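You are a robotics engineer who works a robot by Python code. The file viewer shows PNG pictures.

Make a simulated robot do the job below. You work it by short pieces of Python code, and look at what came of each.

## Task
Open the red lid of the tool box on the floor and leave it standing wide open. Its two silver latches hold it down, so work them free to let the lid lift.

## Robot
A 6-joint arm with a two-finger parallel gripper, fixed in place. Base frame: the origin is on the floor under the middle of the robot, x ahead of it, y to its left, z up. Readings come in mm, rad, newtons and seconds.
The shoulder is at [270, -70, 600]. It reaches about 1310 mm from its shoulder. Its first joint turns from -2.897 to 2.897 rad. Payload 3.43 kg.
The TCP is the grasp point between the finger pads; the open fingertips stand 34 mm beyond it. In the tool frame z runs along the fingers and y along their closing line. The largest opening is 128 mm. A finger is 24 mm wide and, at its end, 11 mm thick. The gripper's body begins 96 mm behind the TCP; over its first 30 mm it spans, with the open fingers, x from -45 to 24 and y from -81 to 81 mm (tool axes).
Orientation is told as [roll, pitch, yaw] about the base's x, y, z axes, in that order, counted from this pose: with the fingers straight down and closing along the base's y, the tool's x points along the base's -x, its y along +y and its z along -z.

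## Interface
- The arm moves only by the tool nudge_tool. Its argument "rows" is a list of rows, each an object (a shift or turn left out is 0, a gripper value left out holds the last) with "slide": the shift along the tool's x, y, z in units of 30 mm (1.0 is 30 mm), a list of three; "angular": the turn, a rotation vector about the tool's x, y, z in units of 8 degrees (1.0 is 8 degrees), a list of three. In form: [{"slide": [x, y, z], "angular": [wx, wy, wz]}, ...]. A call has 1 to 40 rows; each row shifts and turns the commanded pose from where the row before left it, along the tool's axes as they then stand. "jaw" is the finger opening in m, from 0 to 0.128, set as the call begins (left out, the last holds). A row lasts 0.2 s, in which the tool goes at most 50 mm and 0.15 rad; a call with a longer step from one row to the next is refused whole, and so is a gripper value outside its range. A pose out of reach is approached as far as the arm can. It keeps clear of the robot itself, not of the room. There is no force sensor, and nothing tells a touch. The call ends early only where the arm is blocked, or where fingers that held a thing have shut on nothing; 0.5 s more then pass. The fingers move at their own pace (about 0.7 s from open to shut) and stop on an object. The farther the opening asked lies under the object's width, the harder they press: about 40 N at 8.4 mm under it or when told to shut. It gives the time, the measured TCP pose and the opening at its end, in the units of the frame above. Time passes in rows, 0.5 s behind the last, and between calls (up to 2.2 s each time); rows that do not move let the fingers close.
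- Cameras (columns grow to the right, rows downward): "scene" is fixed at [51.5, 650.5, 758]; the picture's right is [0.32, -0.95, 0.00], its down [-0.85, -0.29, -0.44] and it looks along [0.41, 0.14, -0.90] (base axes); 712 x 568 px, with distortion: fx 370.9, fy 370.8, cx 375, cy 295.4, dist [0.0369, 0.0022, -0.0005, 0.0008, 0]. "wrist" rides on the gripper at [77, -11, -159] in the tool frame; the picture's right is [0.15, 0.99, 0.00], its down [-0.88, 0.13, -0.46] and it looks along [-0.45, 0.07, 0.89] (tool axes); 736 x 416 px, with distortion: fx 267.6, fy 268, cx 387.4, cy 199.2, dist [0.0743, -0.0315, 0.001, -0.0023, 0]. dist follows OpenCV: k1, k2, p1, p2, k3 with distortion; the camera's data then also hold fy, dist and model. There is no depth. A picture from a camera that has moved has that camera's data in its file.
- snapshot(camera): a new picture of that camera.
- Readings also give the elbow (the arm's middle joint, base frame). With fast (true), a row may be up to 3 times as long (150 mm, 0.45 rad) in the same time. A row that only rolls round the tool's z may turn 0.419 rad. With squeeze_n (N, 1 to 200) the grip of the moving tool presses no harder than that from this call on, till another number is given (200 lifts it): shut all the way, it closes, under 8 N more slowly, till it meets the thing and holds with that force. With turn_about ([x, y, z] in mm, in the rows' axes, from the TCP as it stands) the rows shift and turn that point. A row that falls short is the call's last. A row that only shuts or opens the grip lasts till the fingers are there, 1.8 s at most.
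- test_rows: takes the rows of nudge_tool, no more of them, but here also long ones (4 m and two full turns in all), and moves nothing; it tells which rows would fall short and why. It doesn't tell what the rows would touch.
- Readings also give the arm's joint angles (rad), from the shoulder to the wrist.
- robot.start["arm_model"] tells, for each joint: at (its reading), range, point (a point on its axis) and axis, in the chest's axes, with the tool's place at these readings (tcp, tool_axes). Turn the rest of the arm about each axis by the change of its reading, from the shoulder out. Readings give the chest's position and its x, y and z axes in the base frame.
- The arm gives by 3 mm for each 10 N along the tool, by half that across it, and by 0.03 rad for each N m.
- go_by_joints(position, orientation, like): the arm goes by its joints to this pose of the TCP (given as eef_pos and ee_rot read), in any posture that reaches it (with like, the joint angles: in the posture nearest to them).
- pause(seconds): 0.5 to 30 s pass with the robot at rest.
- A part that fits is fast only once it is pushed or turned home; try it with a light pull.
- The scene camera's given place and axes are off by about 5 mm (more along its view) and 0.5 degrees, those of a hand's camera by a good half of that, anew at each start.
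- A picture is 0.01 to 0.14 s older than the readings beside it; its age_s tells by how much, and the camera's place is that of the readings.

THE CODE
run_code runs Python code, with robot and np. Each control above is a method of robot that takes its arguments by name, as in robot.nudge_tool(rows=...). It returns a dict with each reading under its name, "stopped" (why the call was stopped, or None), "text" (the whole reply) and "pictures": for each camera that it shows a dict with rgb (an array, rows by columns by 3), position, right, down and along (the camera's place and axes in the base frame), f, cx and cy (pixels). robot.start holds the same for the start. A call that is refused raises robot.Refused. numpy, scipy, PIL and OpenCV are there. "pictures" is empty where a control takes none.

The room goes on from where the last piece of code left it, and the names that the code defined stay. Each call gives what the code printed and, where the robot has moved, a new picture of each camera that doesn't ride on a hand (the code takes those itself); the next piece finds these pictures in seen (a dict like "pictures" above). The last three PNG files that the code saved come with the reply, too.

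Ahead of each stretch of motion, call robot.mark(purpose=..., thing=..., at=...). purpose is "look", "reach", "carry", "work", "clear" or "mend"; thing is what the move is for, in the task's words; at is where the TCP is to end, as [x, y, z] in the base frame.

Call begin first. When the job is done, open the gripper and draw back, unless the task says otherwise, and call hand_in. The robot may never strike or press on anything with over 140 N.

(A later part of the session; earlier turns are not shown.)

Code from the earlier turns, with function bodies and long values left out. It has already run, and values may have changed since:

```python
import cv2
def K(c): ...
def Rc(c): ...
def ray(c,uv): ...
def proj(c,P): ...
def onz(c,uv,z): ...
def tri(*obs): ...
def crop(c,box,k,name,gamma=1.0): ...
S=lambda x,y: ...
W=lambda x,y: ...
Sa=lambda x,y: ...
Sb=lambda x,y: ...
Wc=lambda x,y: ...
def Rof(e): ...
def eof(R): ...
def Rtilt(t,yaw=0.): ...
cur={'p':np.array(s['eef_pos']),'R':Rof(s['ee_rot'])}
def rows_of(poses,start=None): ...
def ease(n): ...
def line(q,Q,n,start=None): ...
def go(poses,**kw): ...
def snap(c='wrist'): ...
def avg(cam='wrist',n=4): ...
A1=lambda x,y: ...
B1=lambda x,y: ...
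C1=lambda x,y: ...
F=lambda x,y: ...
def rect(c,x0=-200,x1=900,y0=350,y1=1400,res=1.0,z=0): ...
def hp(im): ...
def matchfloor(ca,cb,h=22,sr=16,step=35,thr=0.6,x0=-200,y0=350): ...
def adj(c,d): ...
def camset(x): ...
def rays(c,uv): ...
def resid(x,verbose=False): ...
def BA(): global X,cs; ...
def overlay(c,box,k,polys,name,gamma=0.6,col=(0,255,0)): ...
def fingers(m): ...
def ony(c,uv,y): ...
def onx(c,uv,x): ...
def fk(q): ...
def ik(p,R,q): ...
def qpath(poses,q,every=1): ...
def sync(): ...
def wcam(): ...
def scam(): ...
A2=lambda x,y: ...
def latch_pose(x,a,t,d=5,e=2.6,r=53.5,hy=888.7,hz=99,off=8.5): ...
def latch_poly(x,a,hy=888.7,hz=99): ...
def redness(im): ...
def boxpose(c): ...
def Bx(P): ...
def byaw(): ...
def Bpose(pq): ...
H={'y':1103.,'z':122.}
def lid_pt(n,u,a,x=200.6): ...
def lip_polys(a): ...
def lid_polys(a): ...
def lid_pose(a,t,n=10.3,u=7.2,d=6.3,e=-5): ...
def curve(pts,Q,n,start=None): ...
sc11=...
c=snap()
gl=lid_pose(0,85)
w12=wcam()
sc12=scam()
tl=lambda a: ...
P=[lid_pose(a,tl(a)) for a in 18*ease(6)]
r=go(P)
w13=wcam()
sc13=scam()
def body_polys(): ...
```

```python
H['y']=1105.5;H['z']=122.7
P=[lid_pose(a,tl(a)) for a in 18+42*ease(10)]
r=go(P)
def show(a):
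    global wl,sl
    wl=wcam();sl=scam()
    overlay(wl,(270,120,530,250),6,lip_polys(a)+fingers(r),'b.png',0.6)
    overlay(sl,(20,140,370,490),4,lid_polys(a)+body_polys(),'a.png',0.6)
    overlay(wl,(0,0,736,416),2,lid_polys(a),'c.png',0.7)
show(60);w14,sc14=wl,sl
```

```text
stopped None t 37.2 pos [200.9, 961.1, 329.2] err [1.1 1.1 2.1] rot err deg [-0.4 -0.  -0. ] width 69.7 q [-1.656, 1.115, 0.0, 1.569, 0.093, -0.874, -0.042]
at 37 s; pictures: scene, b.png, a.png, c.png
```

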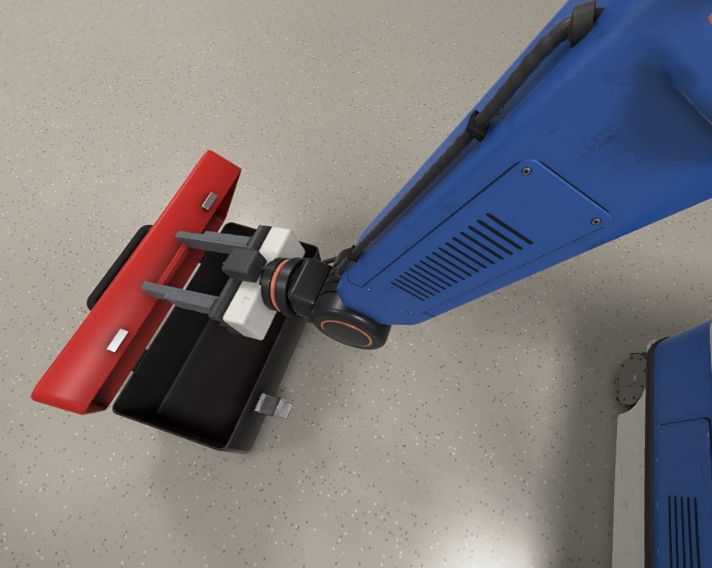

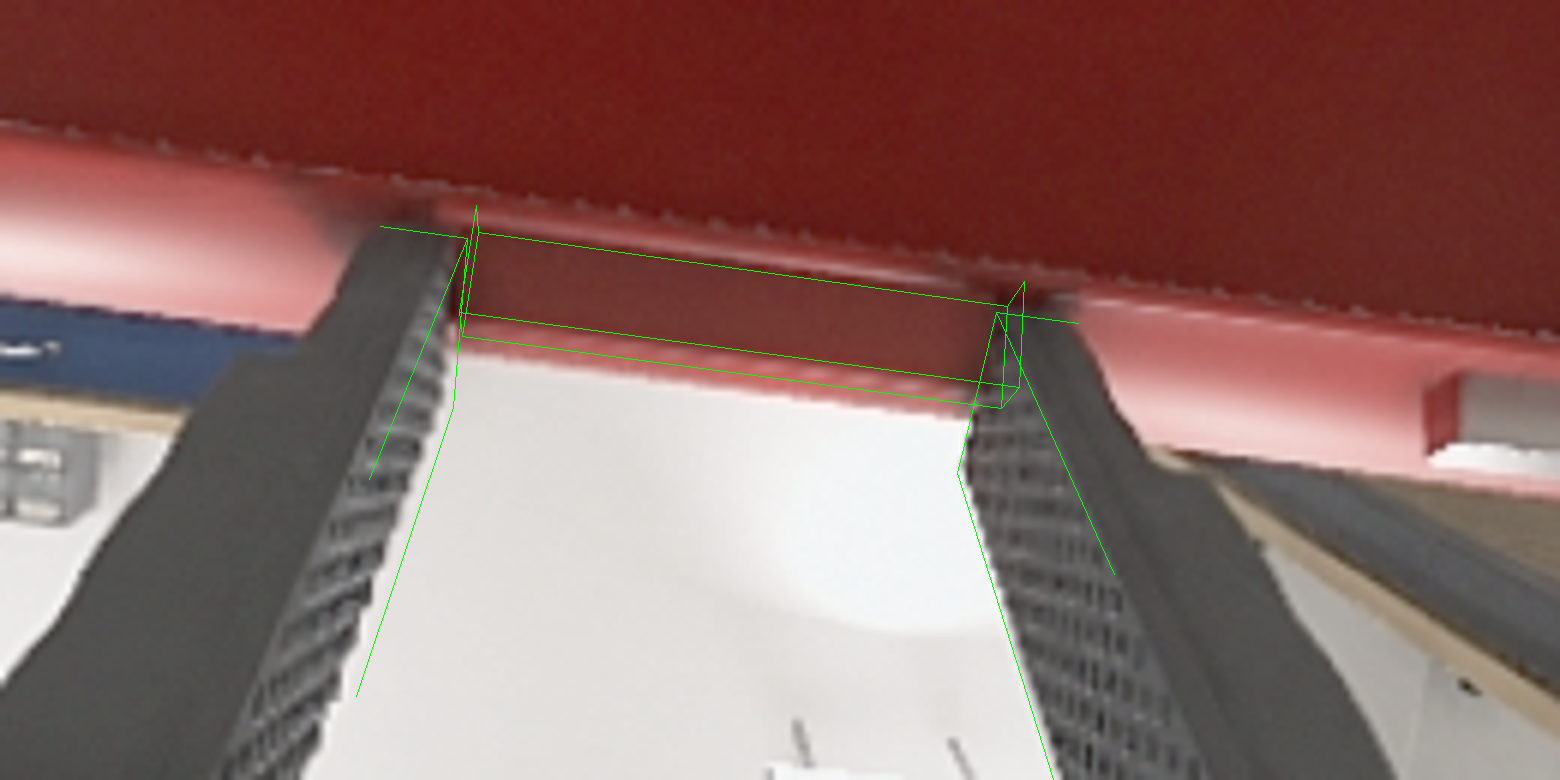

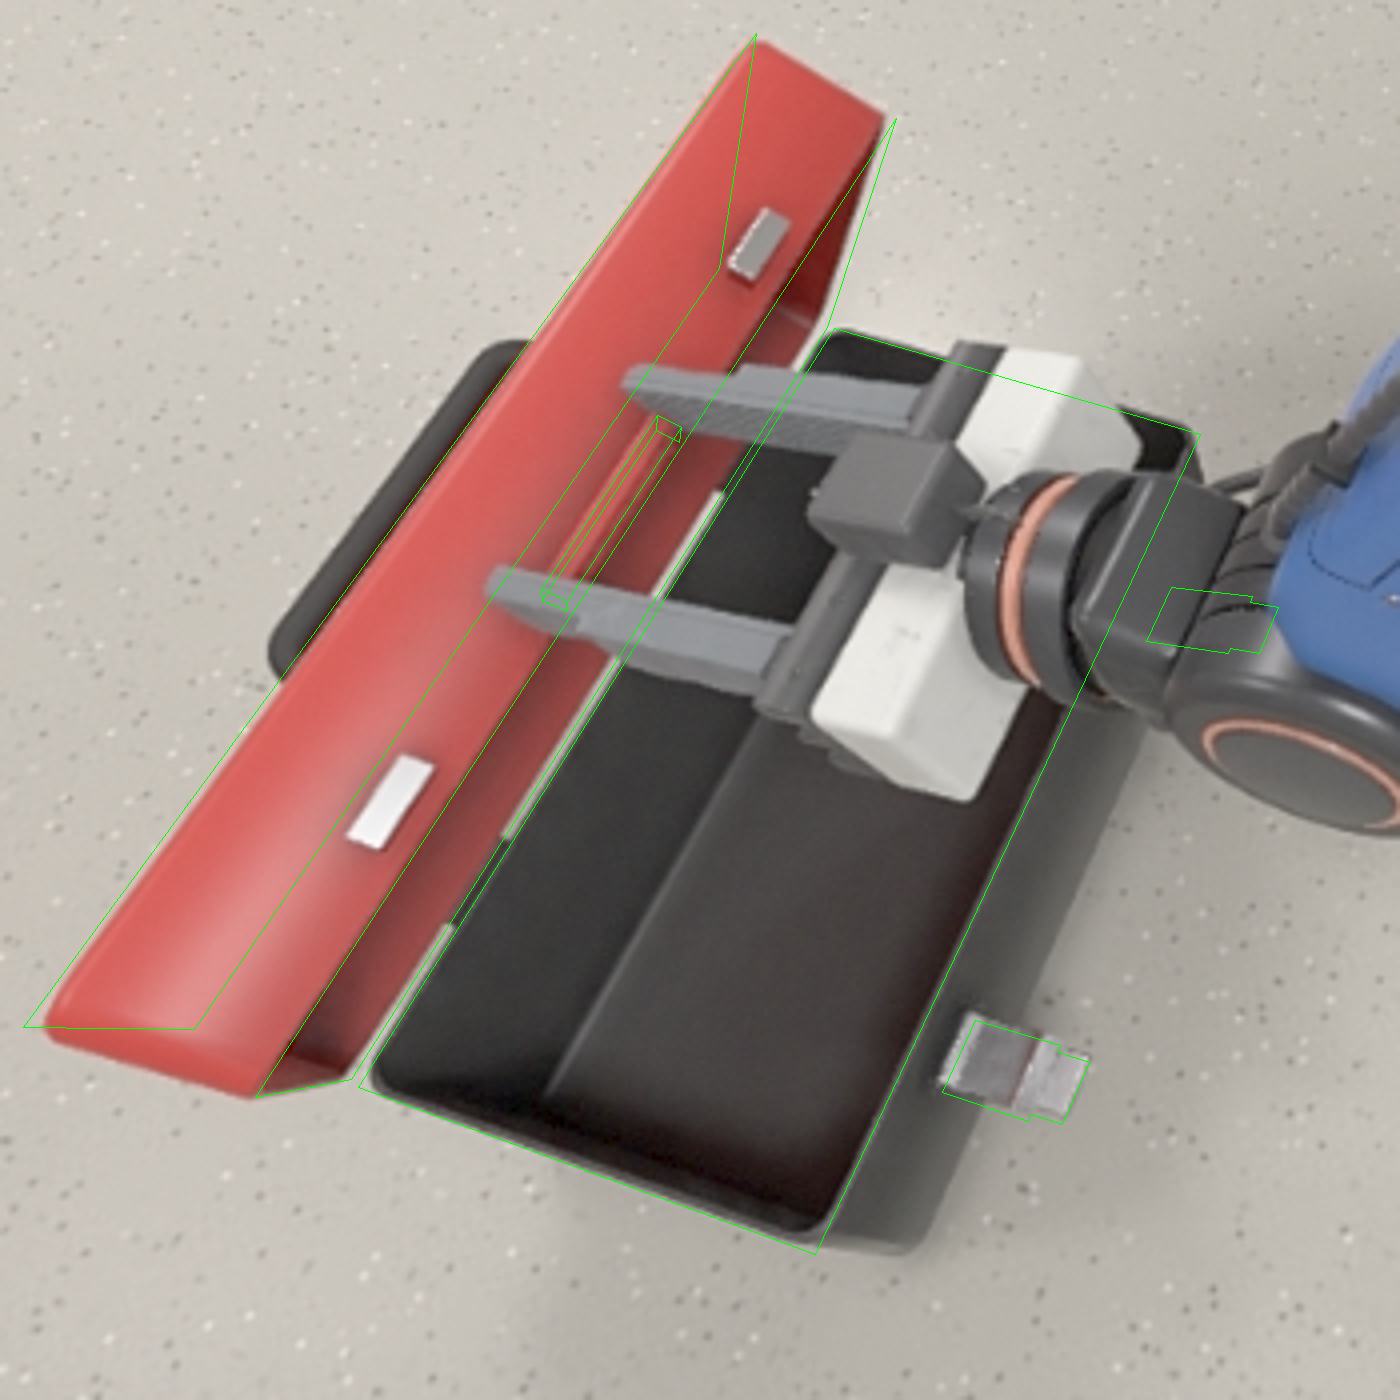

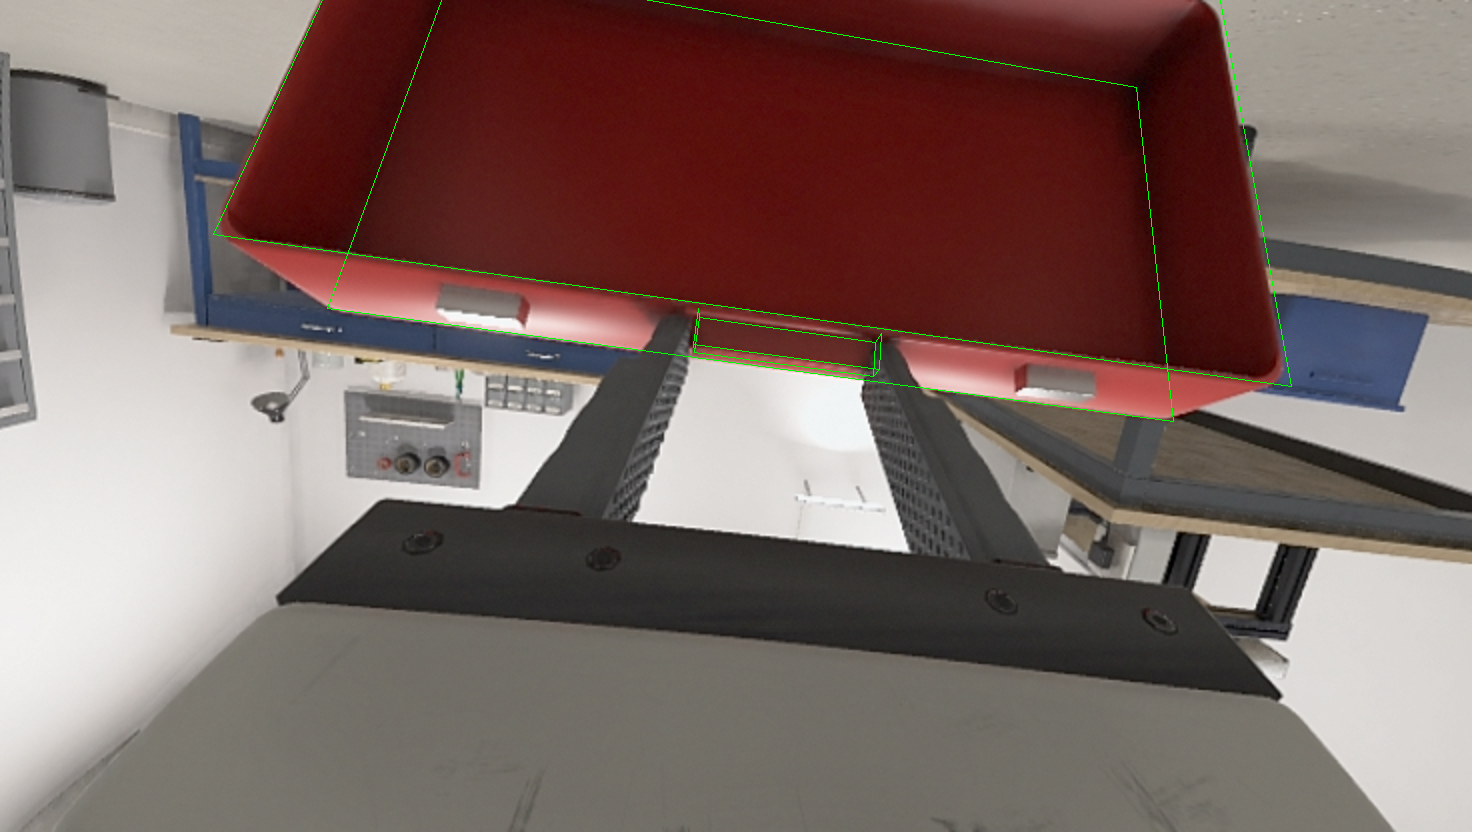

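```python
H['y']=1107.
P=[lid_pose(a,tl(a)) for a in 60+33*ease(9)]
r=go(P,squeeze_n=12)
show(93);w15,sc15=wl,sl
```

```text
stopped None t 39.4 pos [200.0, 1085.1, 357.1] err [1.2 0.5 1. ] rot err deg [-0. -0. -0.] width 69.7 q [-1.646, 1.206, 0.0, 1.178, 0.126, -0.499, -0.091]
at 39 s; pictures: scene, b.png, a.png, c.png
```

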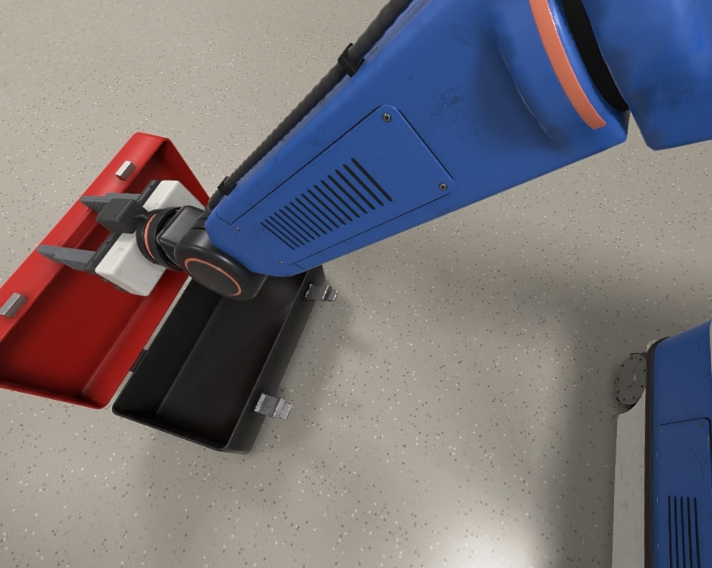

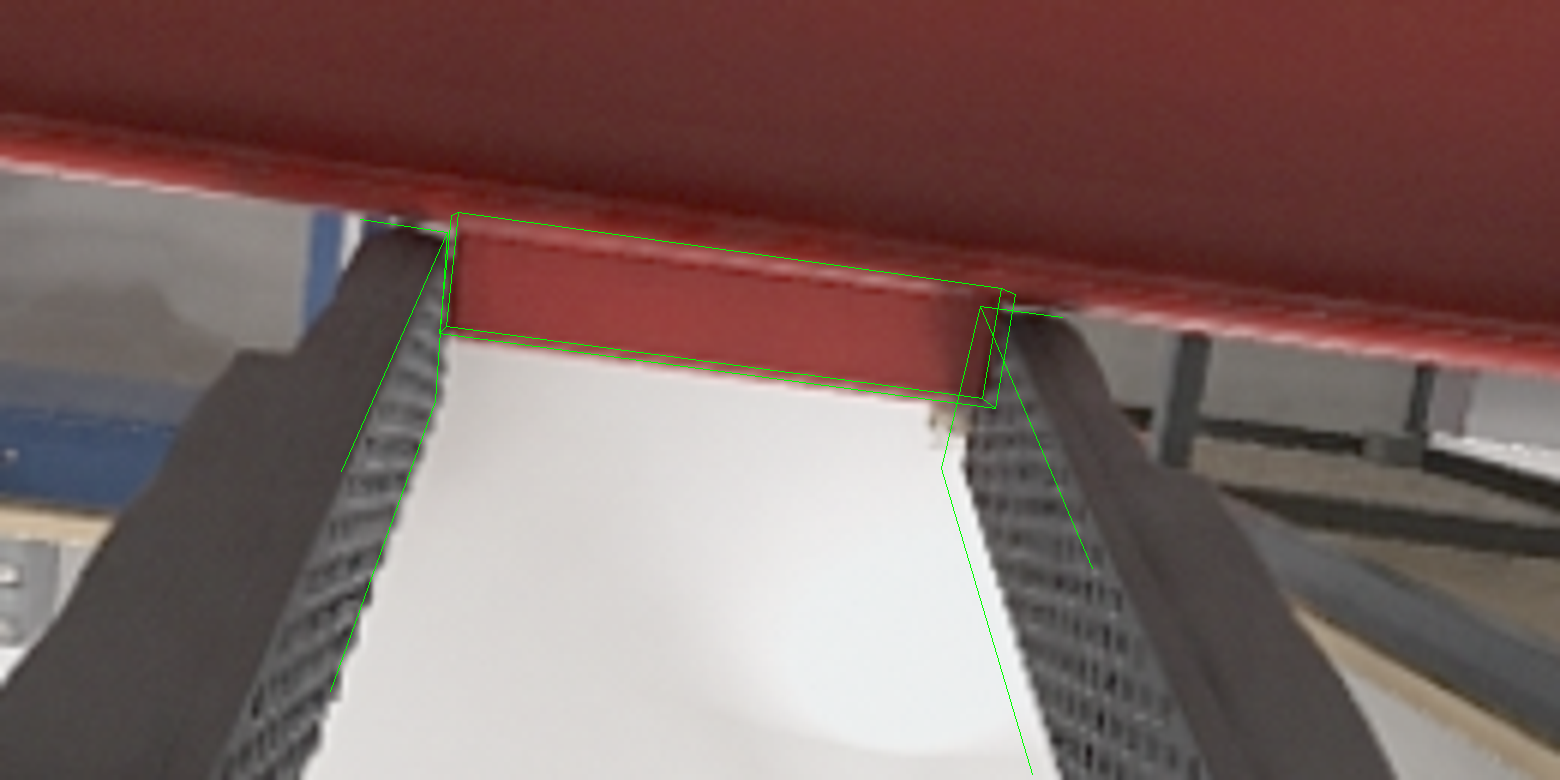

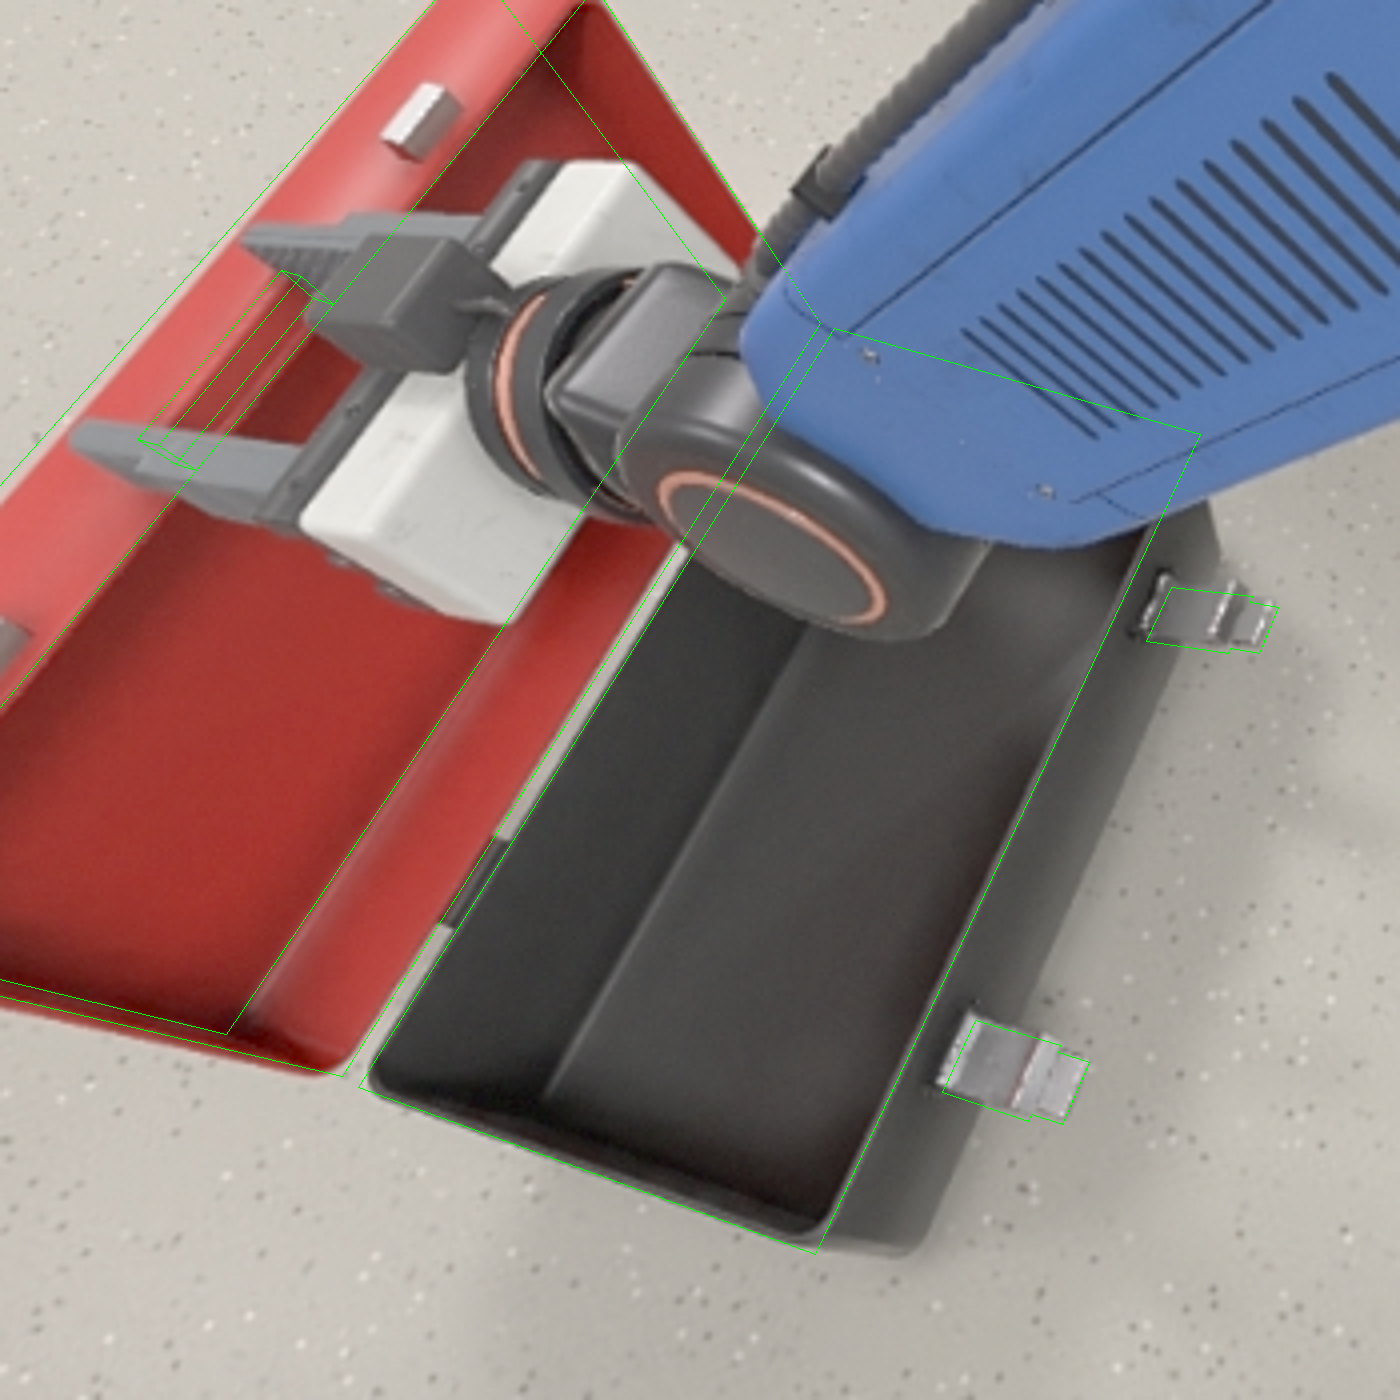

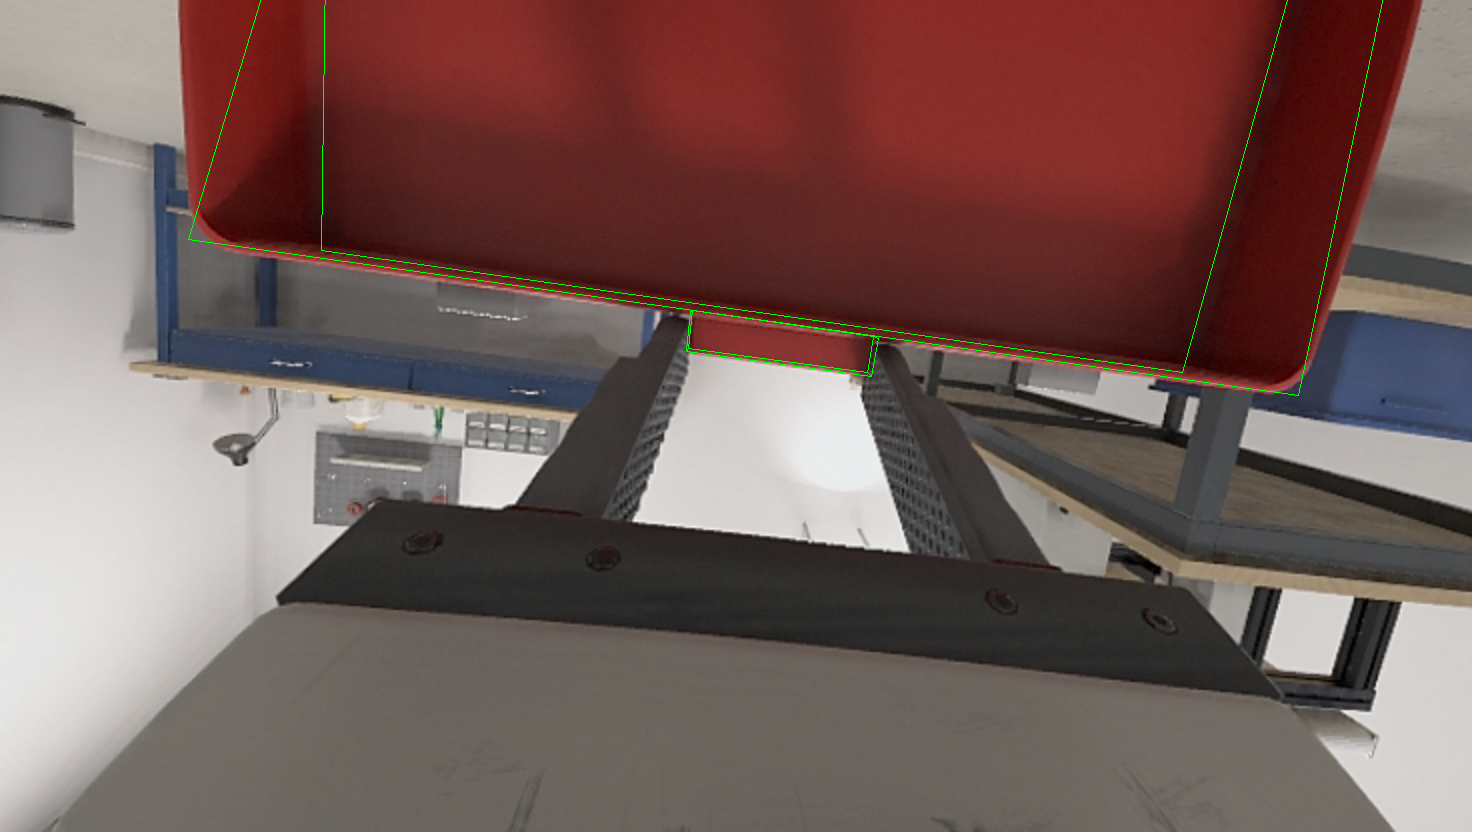

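```python
def shift(c,ref,box=(245,388,298,425),sr=14):
    x0,y0,x1,y1=box;a=ref['rgb'].mean(2).astype('f4');b=c['rgb'].mean(2).astype('f4')
    m=cv2.matchTemplate(b[y0-sr:y1+sr,x0-sr:x1+sr],a[y0:y1,x0:x1],cv2.TM_CCOEFF_NORMED);j,i=np.unravel_index(m.argmax(),m.shape)
    if min(i,j)==0 or max(i,j)==2*sr: return np.array([99.,99])
    return np.array([i-sr+.5*(m[j,i-1]-m[j,i+1])/(m[j,i-1]-2*m[j,i]+m[j,i+1]),j-sr+.5*(m[j-1,i]-m[j+1,i])/(m[j-1,i]-2*m[j,i]+m[j+1,i])])
P=[lid_pose(a,tl(93)-(a-93)*.3) for a in 93+8*ease(4)]
robot.mark(purpose='work',thing='red lid of the tool box',at=P[-1][0].tolist())
r=go(P,squeeze_n=4)
show(101);print('body shift px',shift(sl,sc15))
```

```text
stopped None t 40.6 pos [196.6, 1116.9, 352.0] err [-1.9  1.2 -0.5] rot err deg [-0.2 -0.  -0. ] width 69.7 q [-1.644, 1.255, 0.0, 1.037, 0.164, -0.363, -0.133]
body shift px [-0. -0.]
at 41 s; pictures: scene, b.png, a.png, c.png
```

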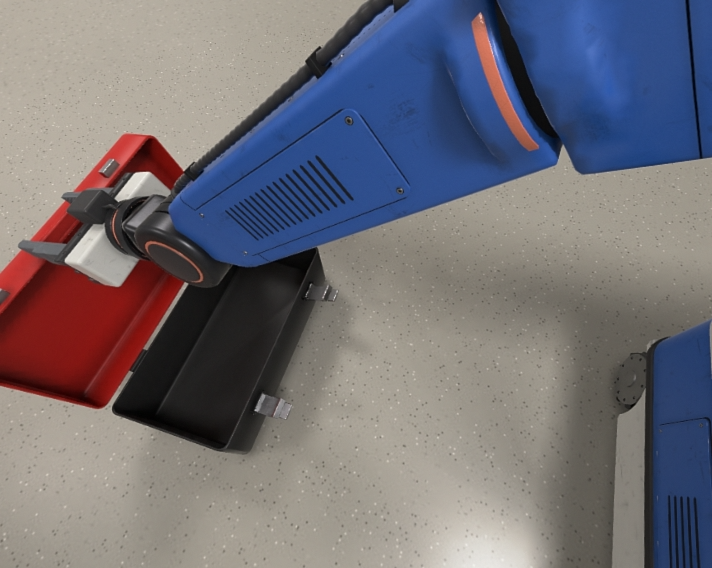

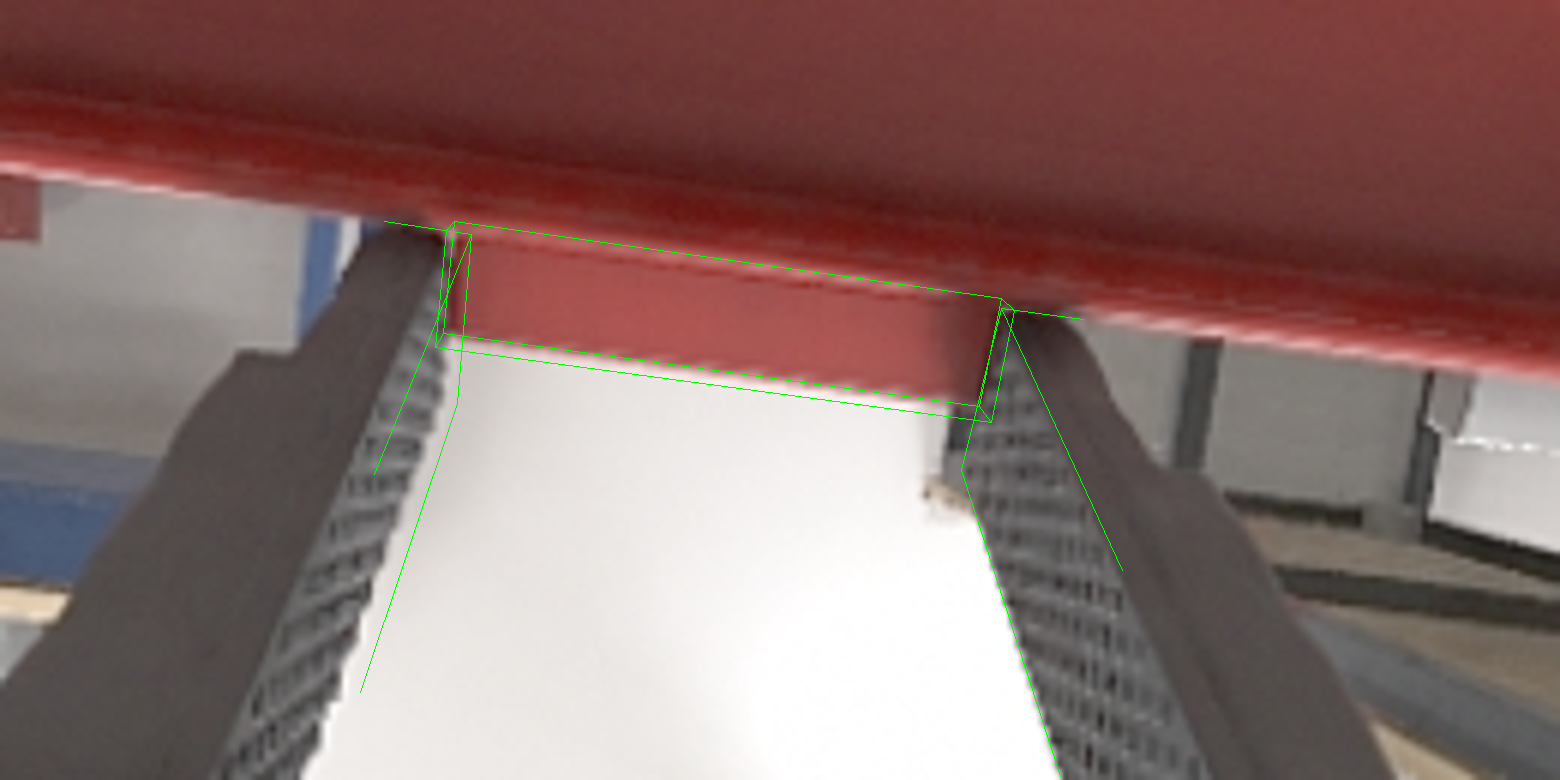

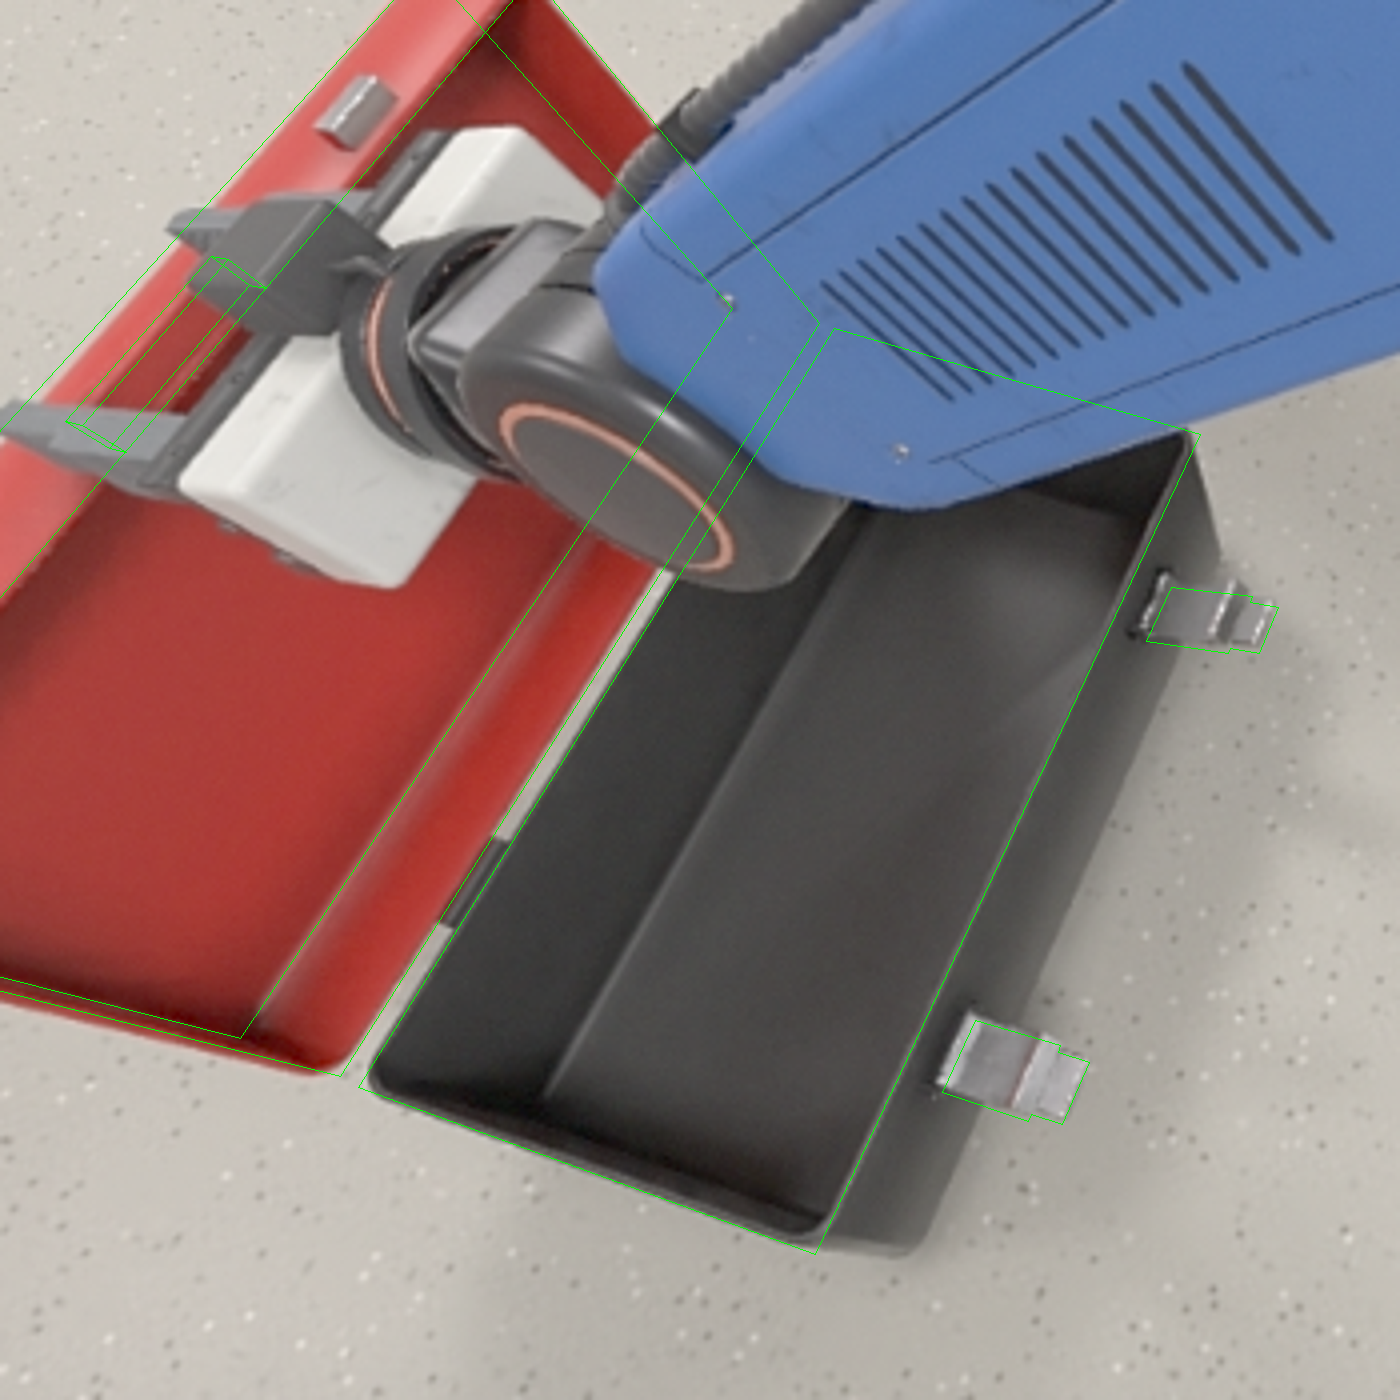

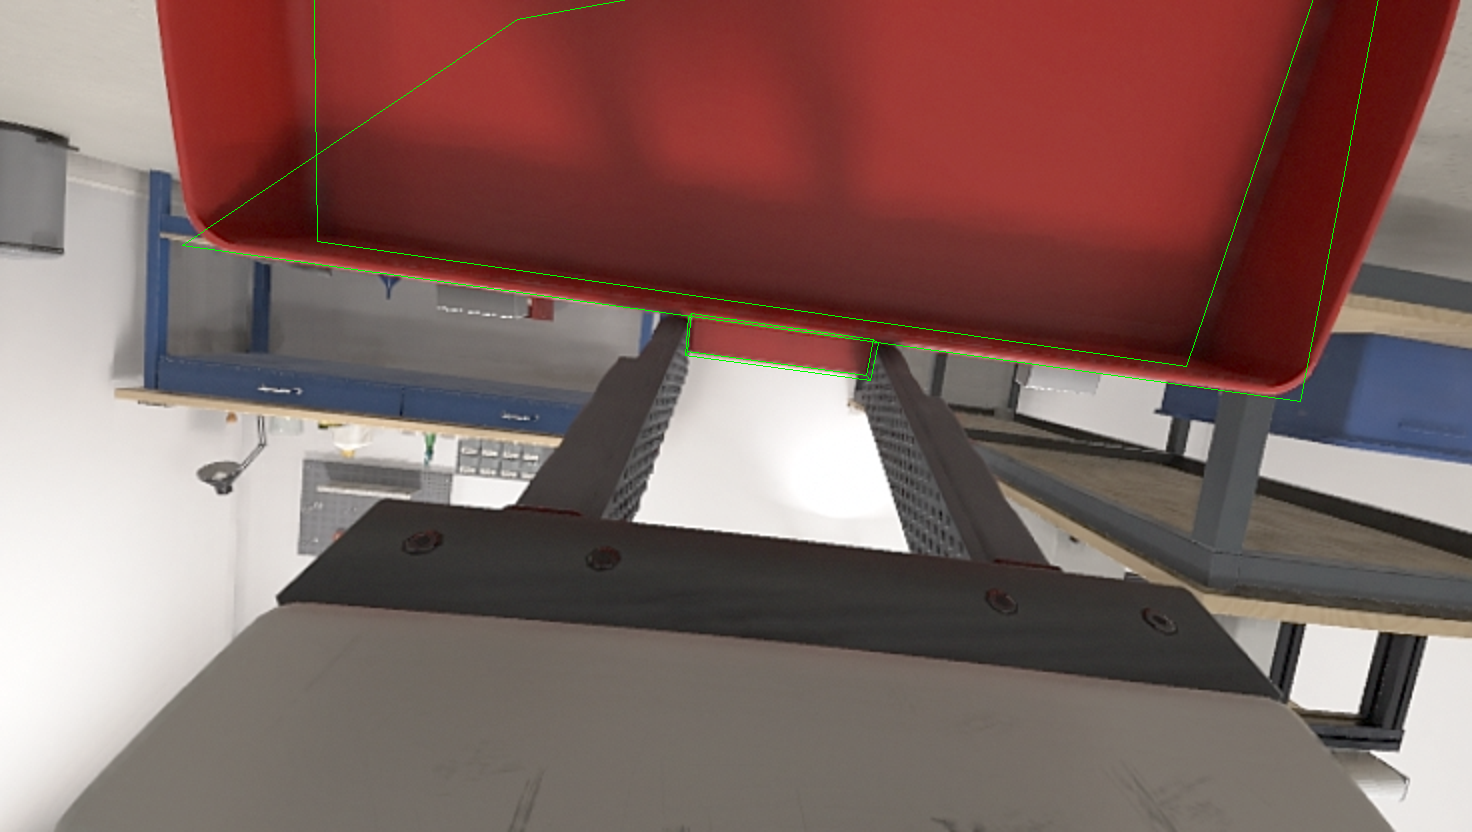

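```python
w16,sc16=wl,sl
P=[lid_pose(a,69.3) for a in 101+6*ease(4)]
robot.mark(purpose='work',thing='red lid of the tool box',at=P[-1][0].tolist())
r=go(P)
show(107);print('body shift px',shift(sl,sc15))
```

```text
stopped None t 41.9 pos [197.6, 1138.8, 349.0] err [-0.7  0.9  2.8] rot err deg [-0.   0.1  0. ] width 69.7 q [-1.642, 1.304, 0.0, 0.934, 0.178, -0.314, -0.15]
body shift px [-2.7 -0.8]
at 42 s; pictures: scene, b.png, a.png, c.png
```

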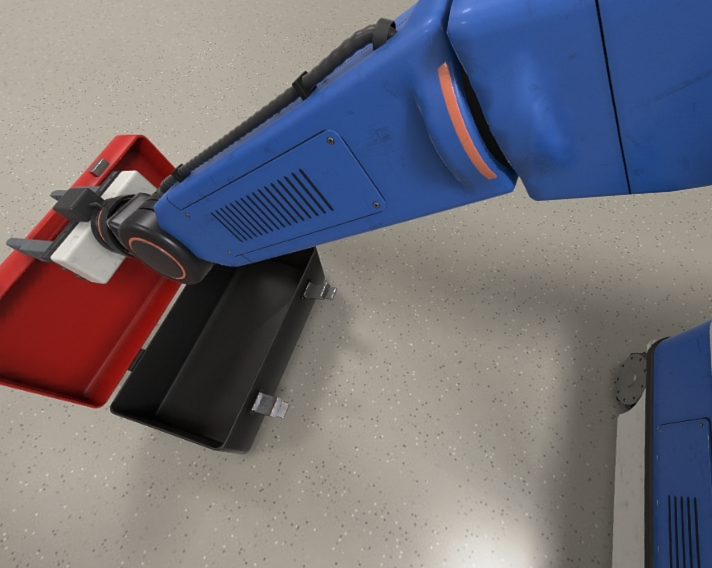

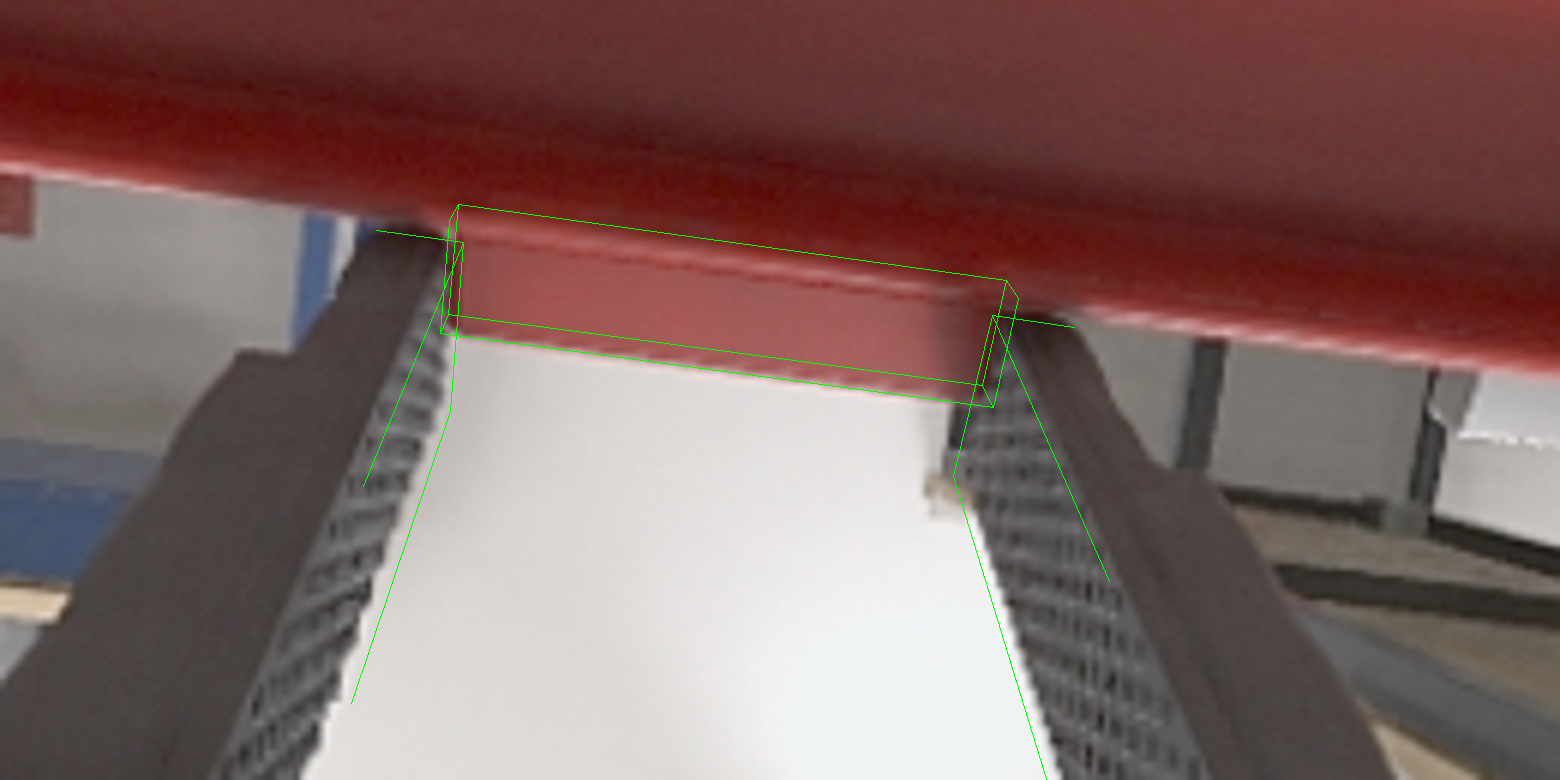

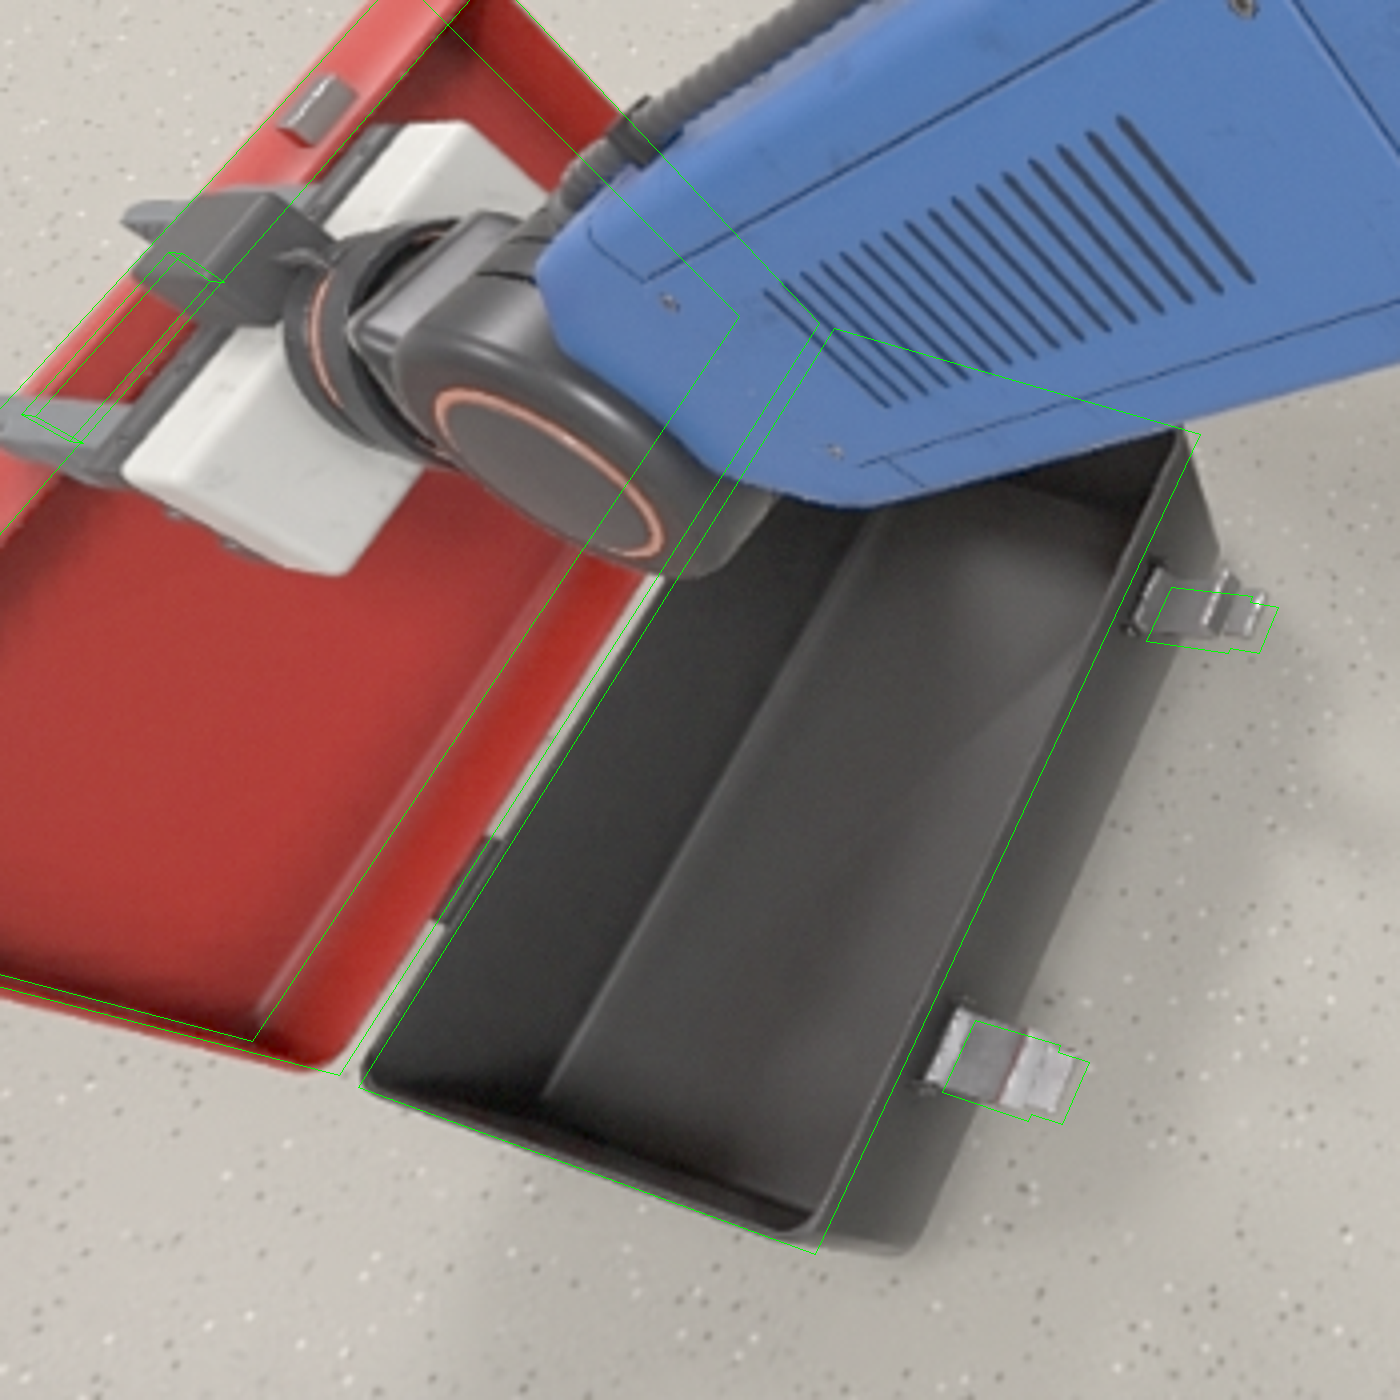

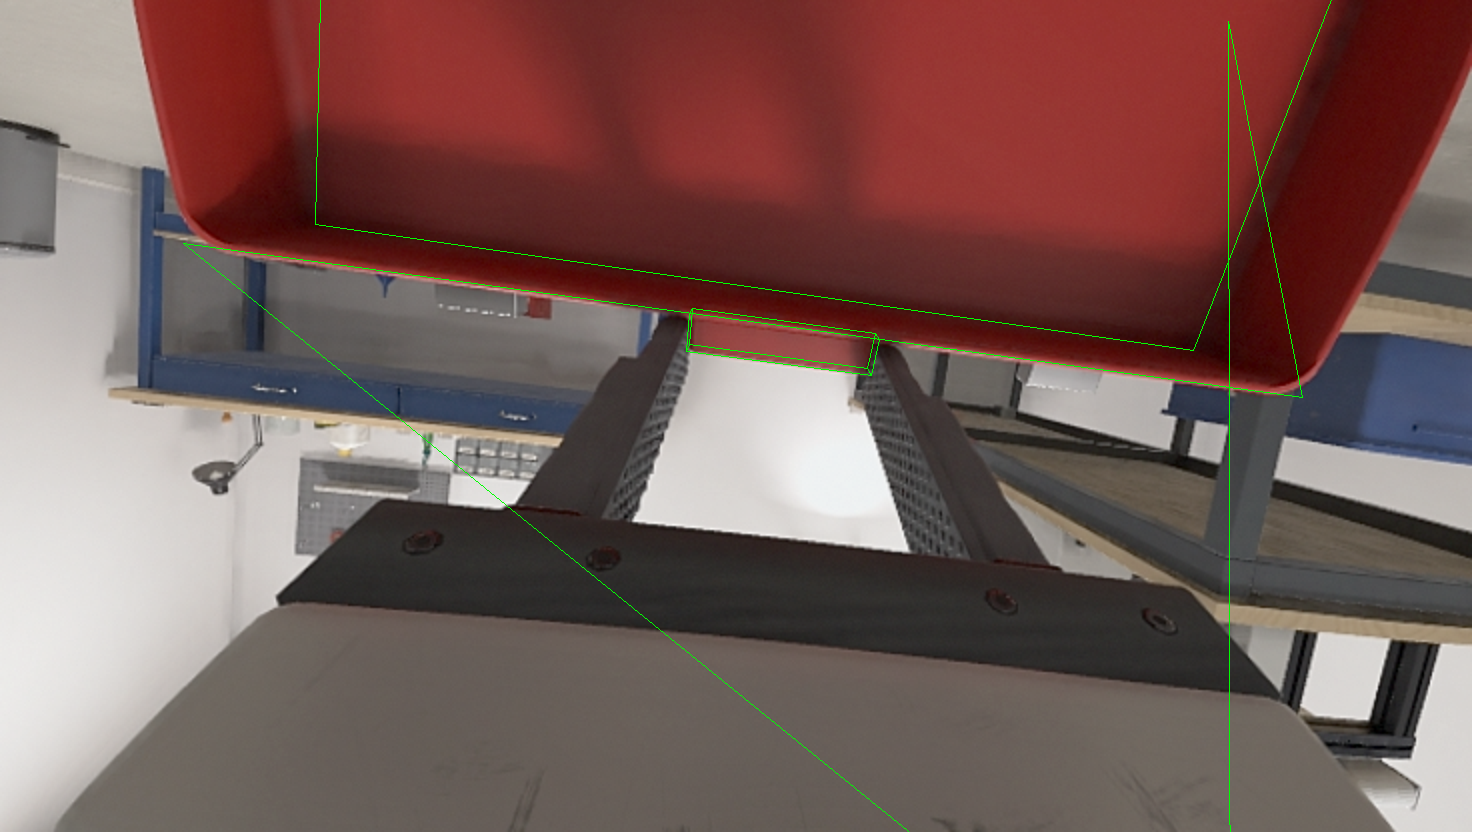

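```python
P=[lid_pose(a,69.3) for a in 107-2.3*ease(3)]
robot.mark(purpose='work',thing='red lid of the tool box',at=P[-1][0].tolist())
r=go(P)
sl=scam();print('body shift px',shift(sl,sc15));sc18=sl
```

```text
stopped None t 42.8 pos [197.7, 1130.8, 349.4] err [-0.7  1.3  0.5] rot err deg [-0.1 -0.  -0. ] width 69.7 q [-1.644, 1.285, 0.0, 0.974, 0.175, -0.333, -0.145]
body shift px [-0.1 -0.1]
at 43 s; pictures: scene
```

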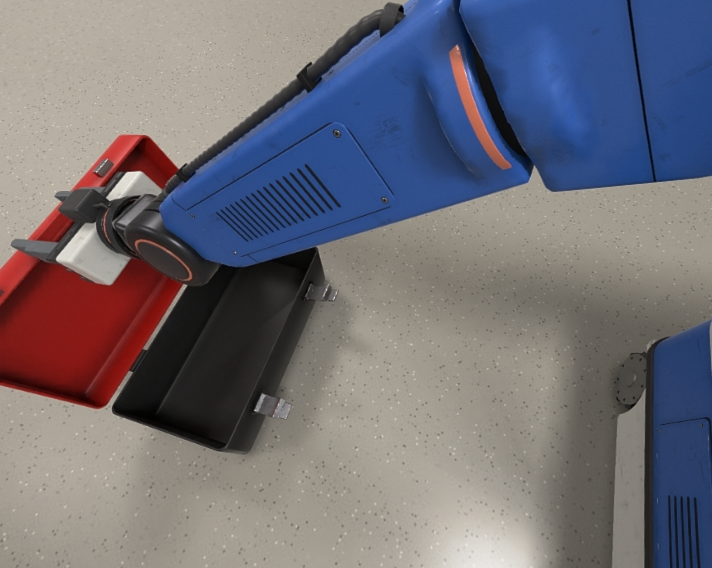

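```python
end=np.array([200,930,470.])
robot.mark(purpose='clear',thing='red lid of the tool box',at=end.tolist())
r=go([(cur['p'],cur['R'])],jaw=0.1,squeeze_n=200)
if r['width']>90:
    r=go(line(end,cur['R'],9))
sl=scam();wl=wcam();print('body shift px',shift(sl,sc15))
overlay(sl,(0,110,370,490),3,lid_polys(105.5)+body_polys(),'a.png',0.7)
crop(wl,(0,0,736,416),2,'b.png',0.8)
```

```text
stopped None t 43.6 pos [196.4, 1131.7, 349.8] err [-2.   2.2  0.9] rot err deg [-0.1  0.1  0.1] width 99.8 q [-1.644, 1.286, 0.0, 0.972, 0.176, -0.33, -0.147]
stopped None t 45.8 pos [199.5, 930.7, 473.0] err [-0.5  0.7  3. ] rot err deg [-0.1  0.1  0.1] width 99.8 q [-1.658, 0.85, 0.0, 1.703, 0.12, -0.623, -0.072]
body shift px [-0.2 -0.1]
at 46 s; pictures: scene, a.png, b.png
```

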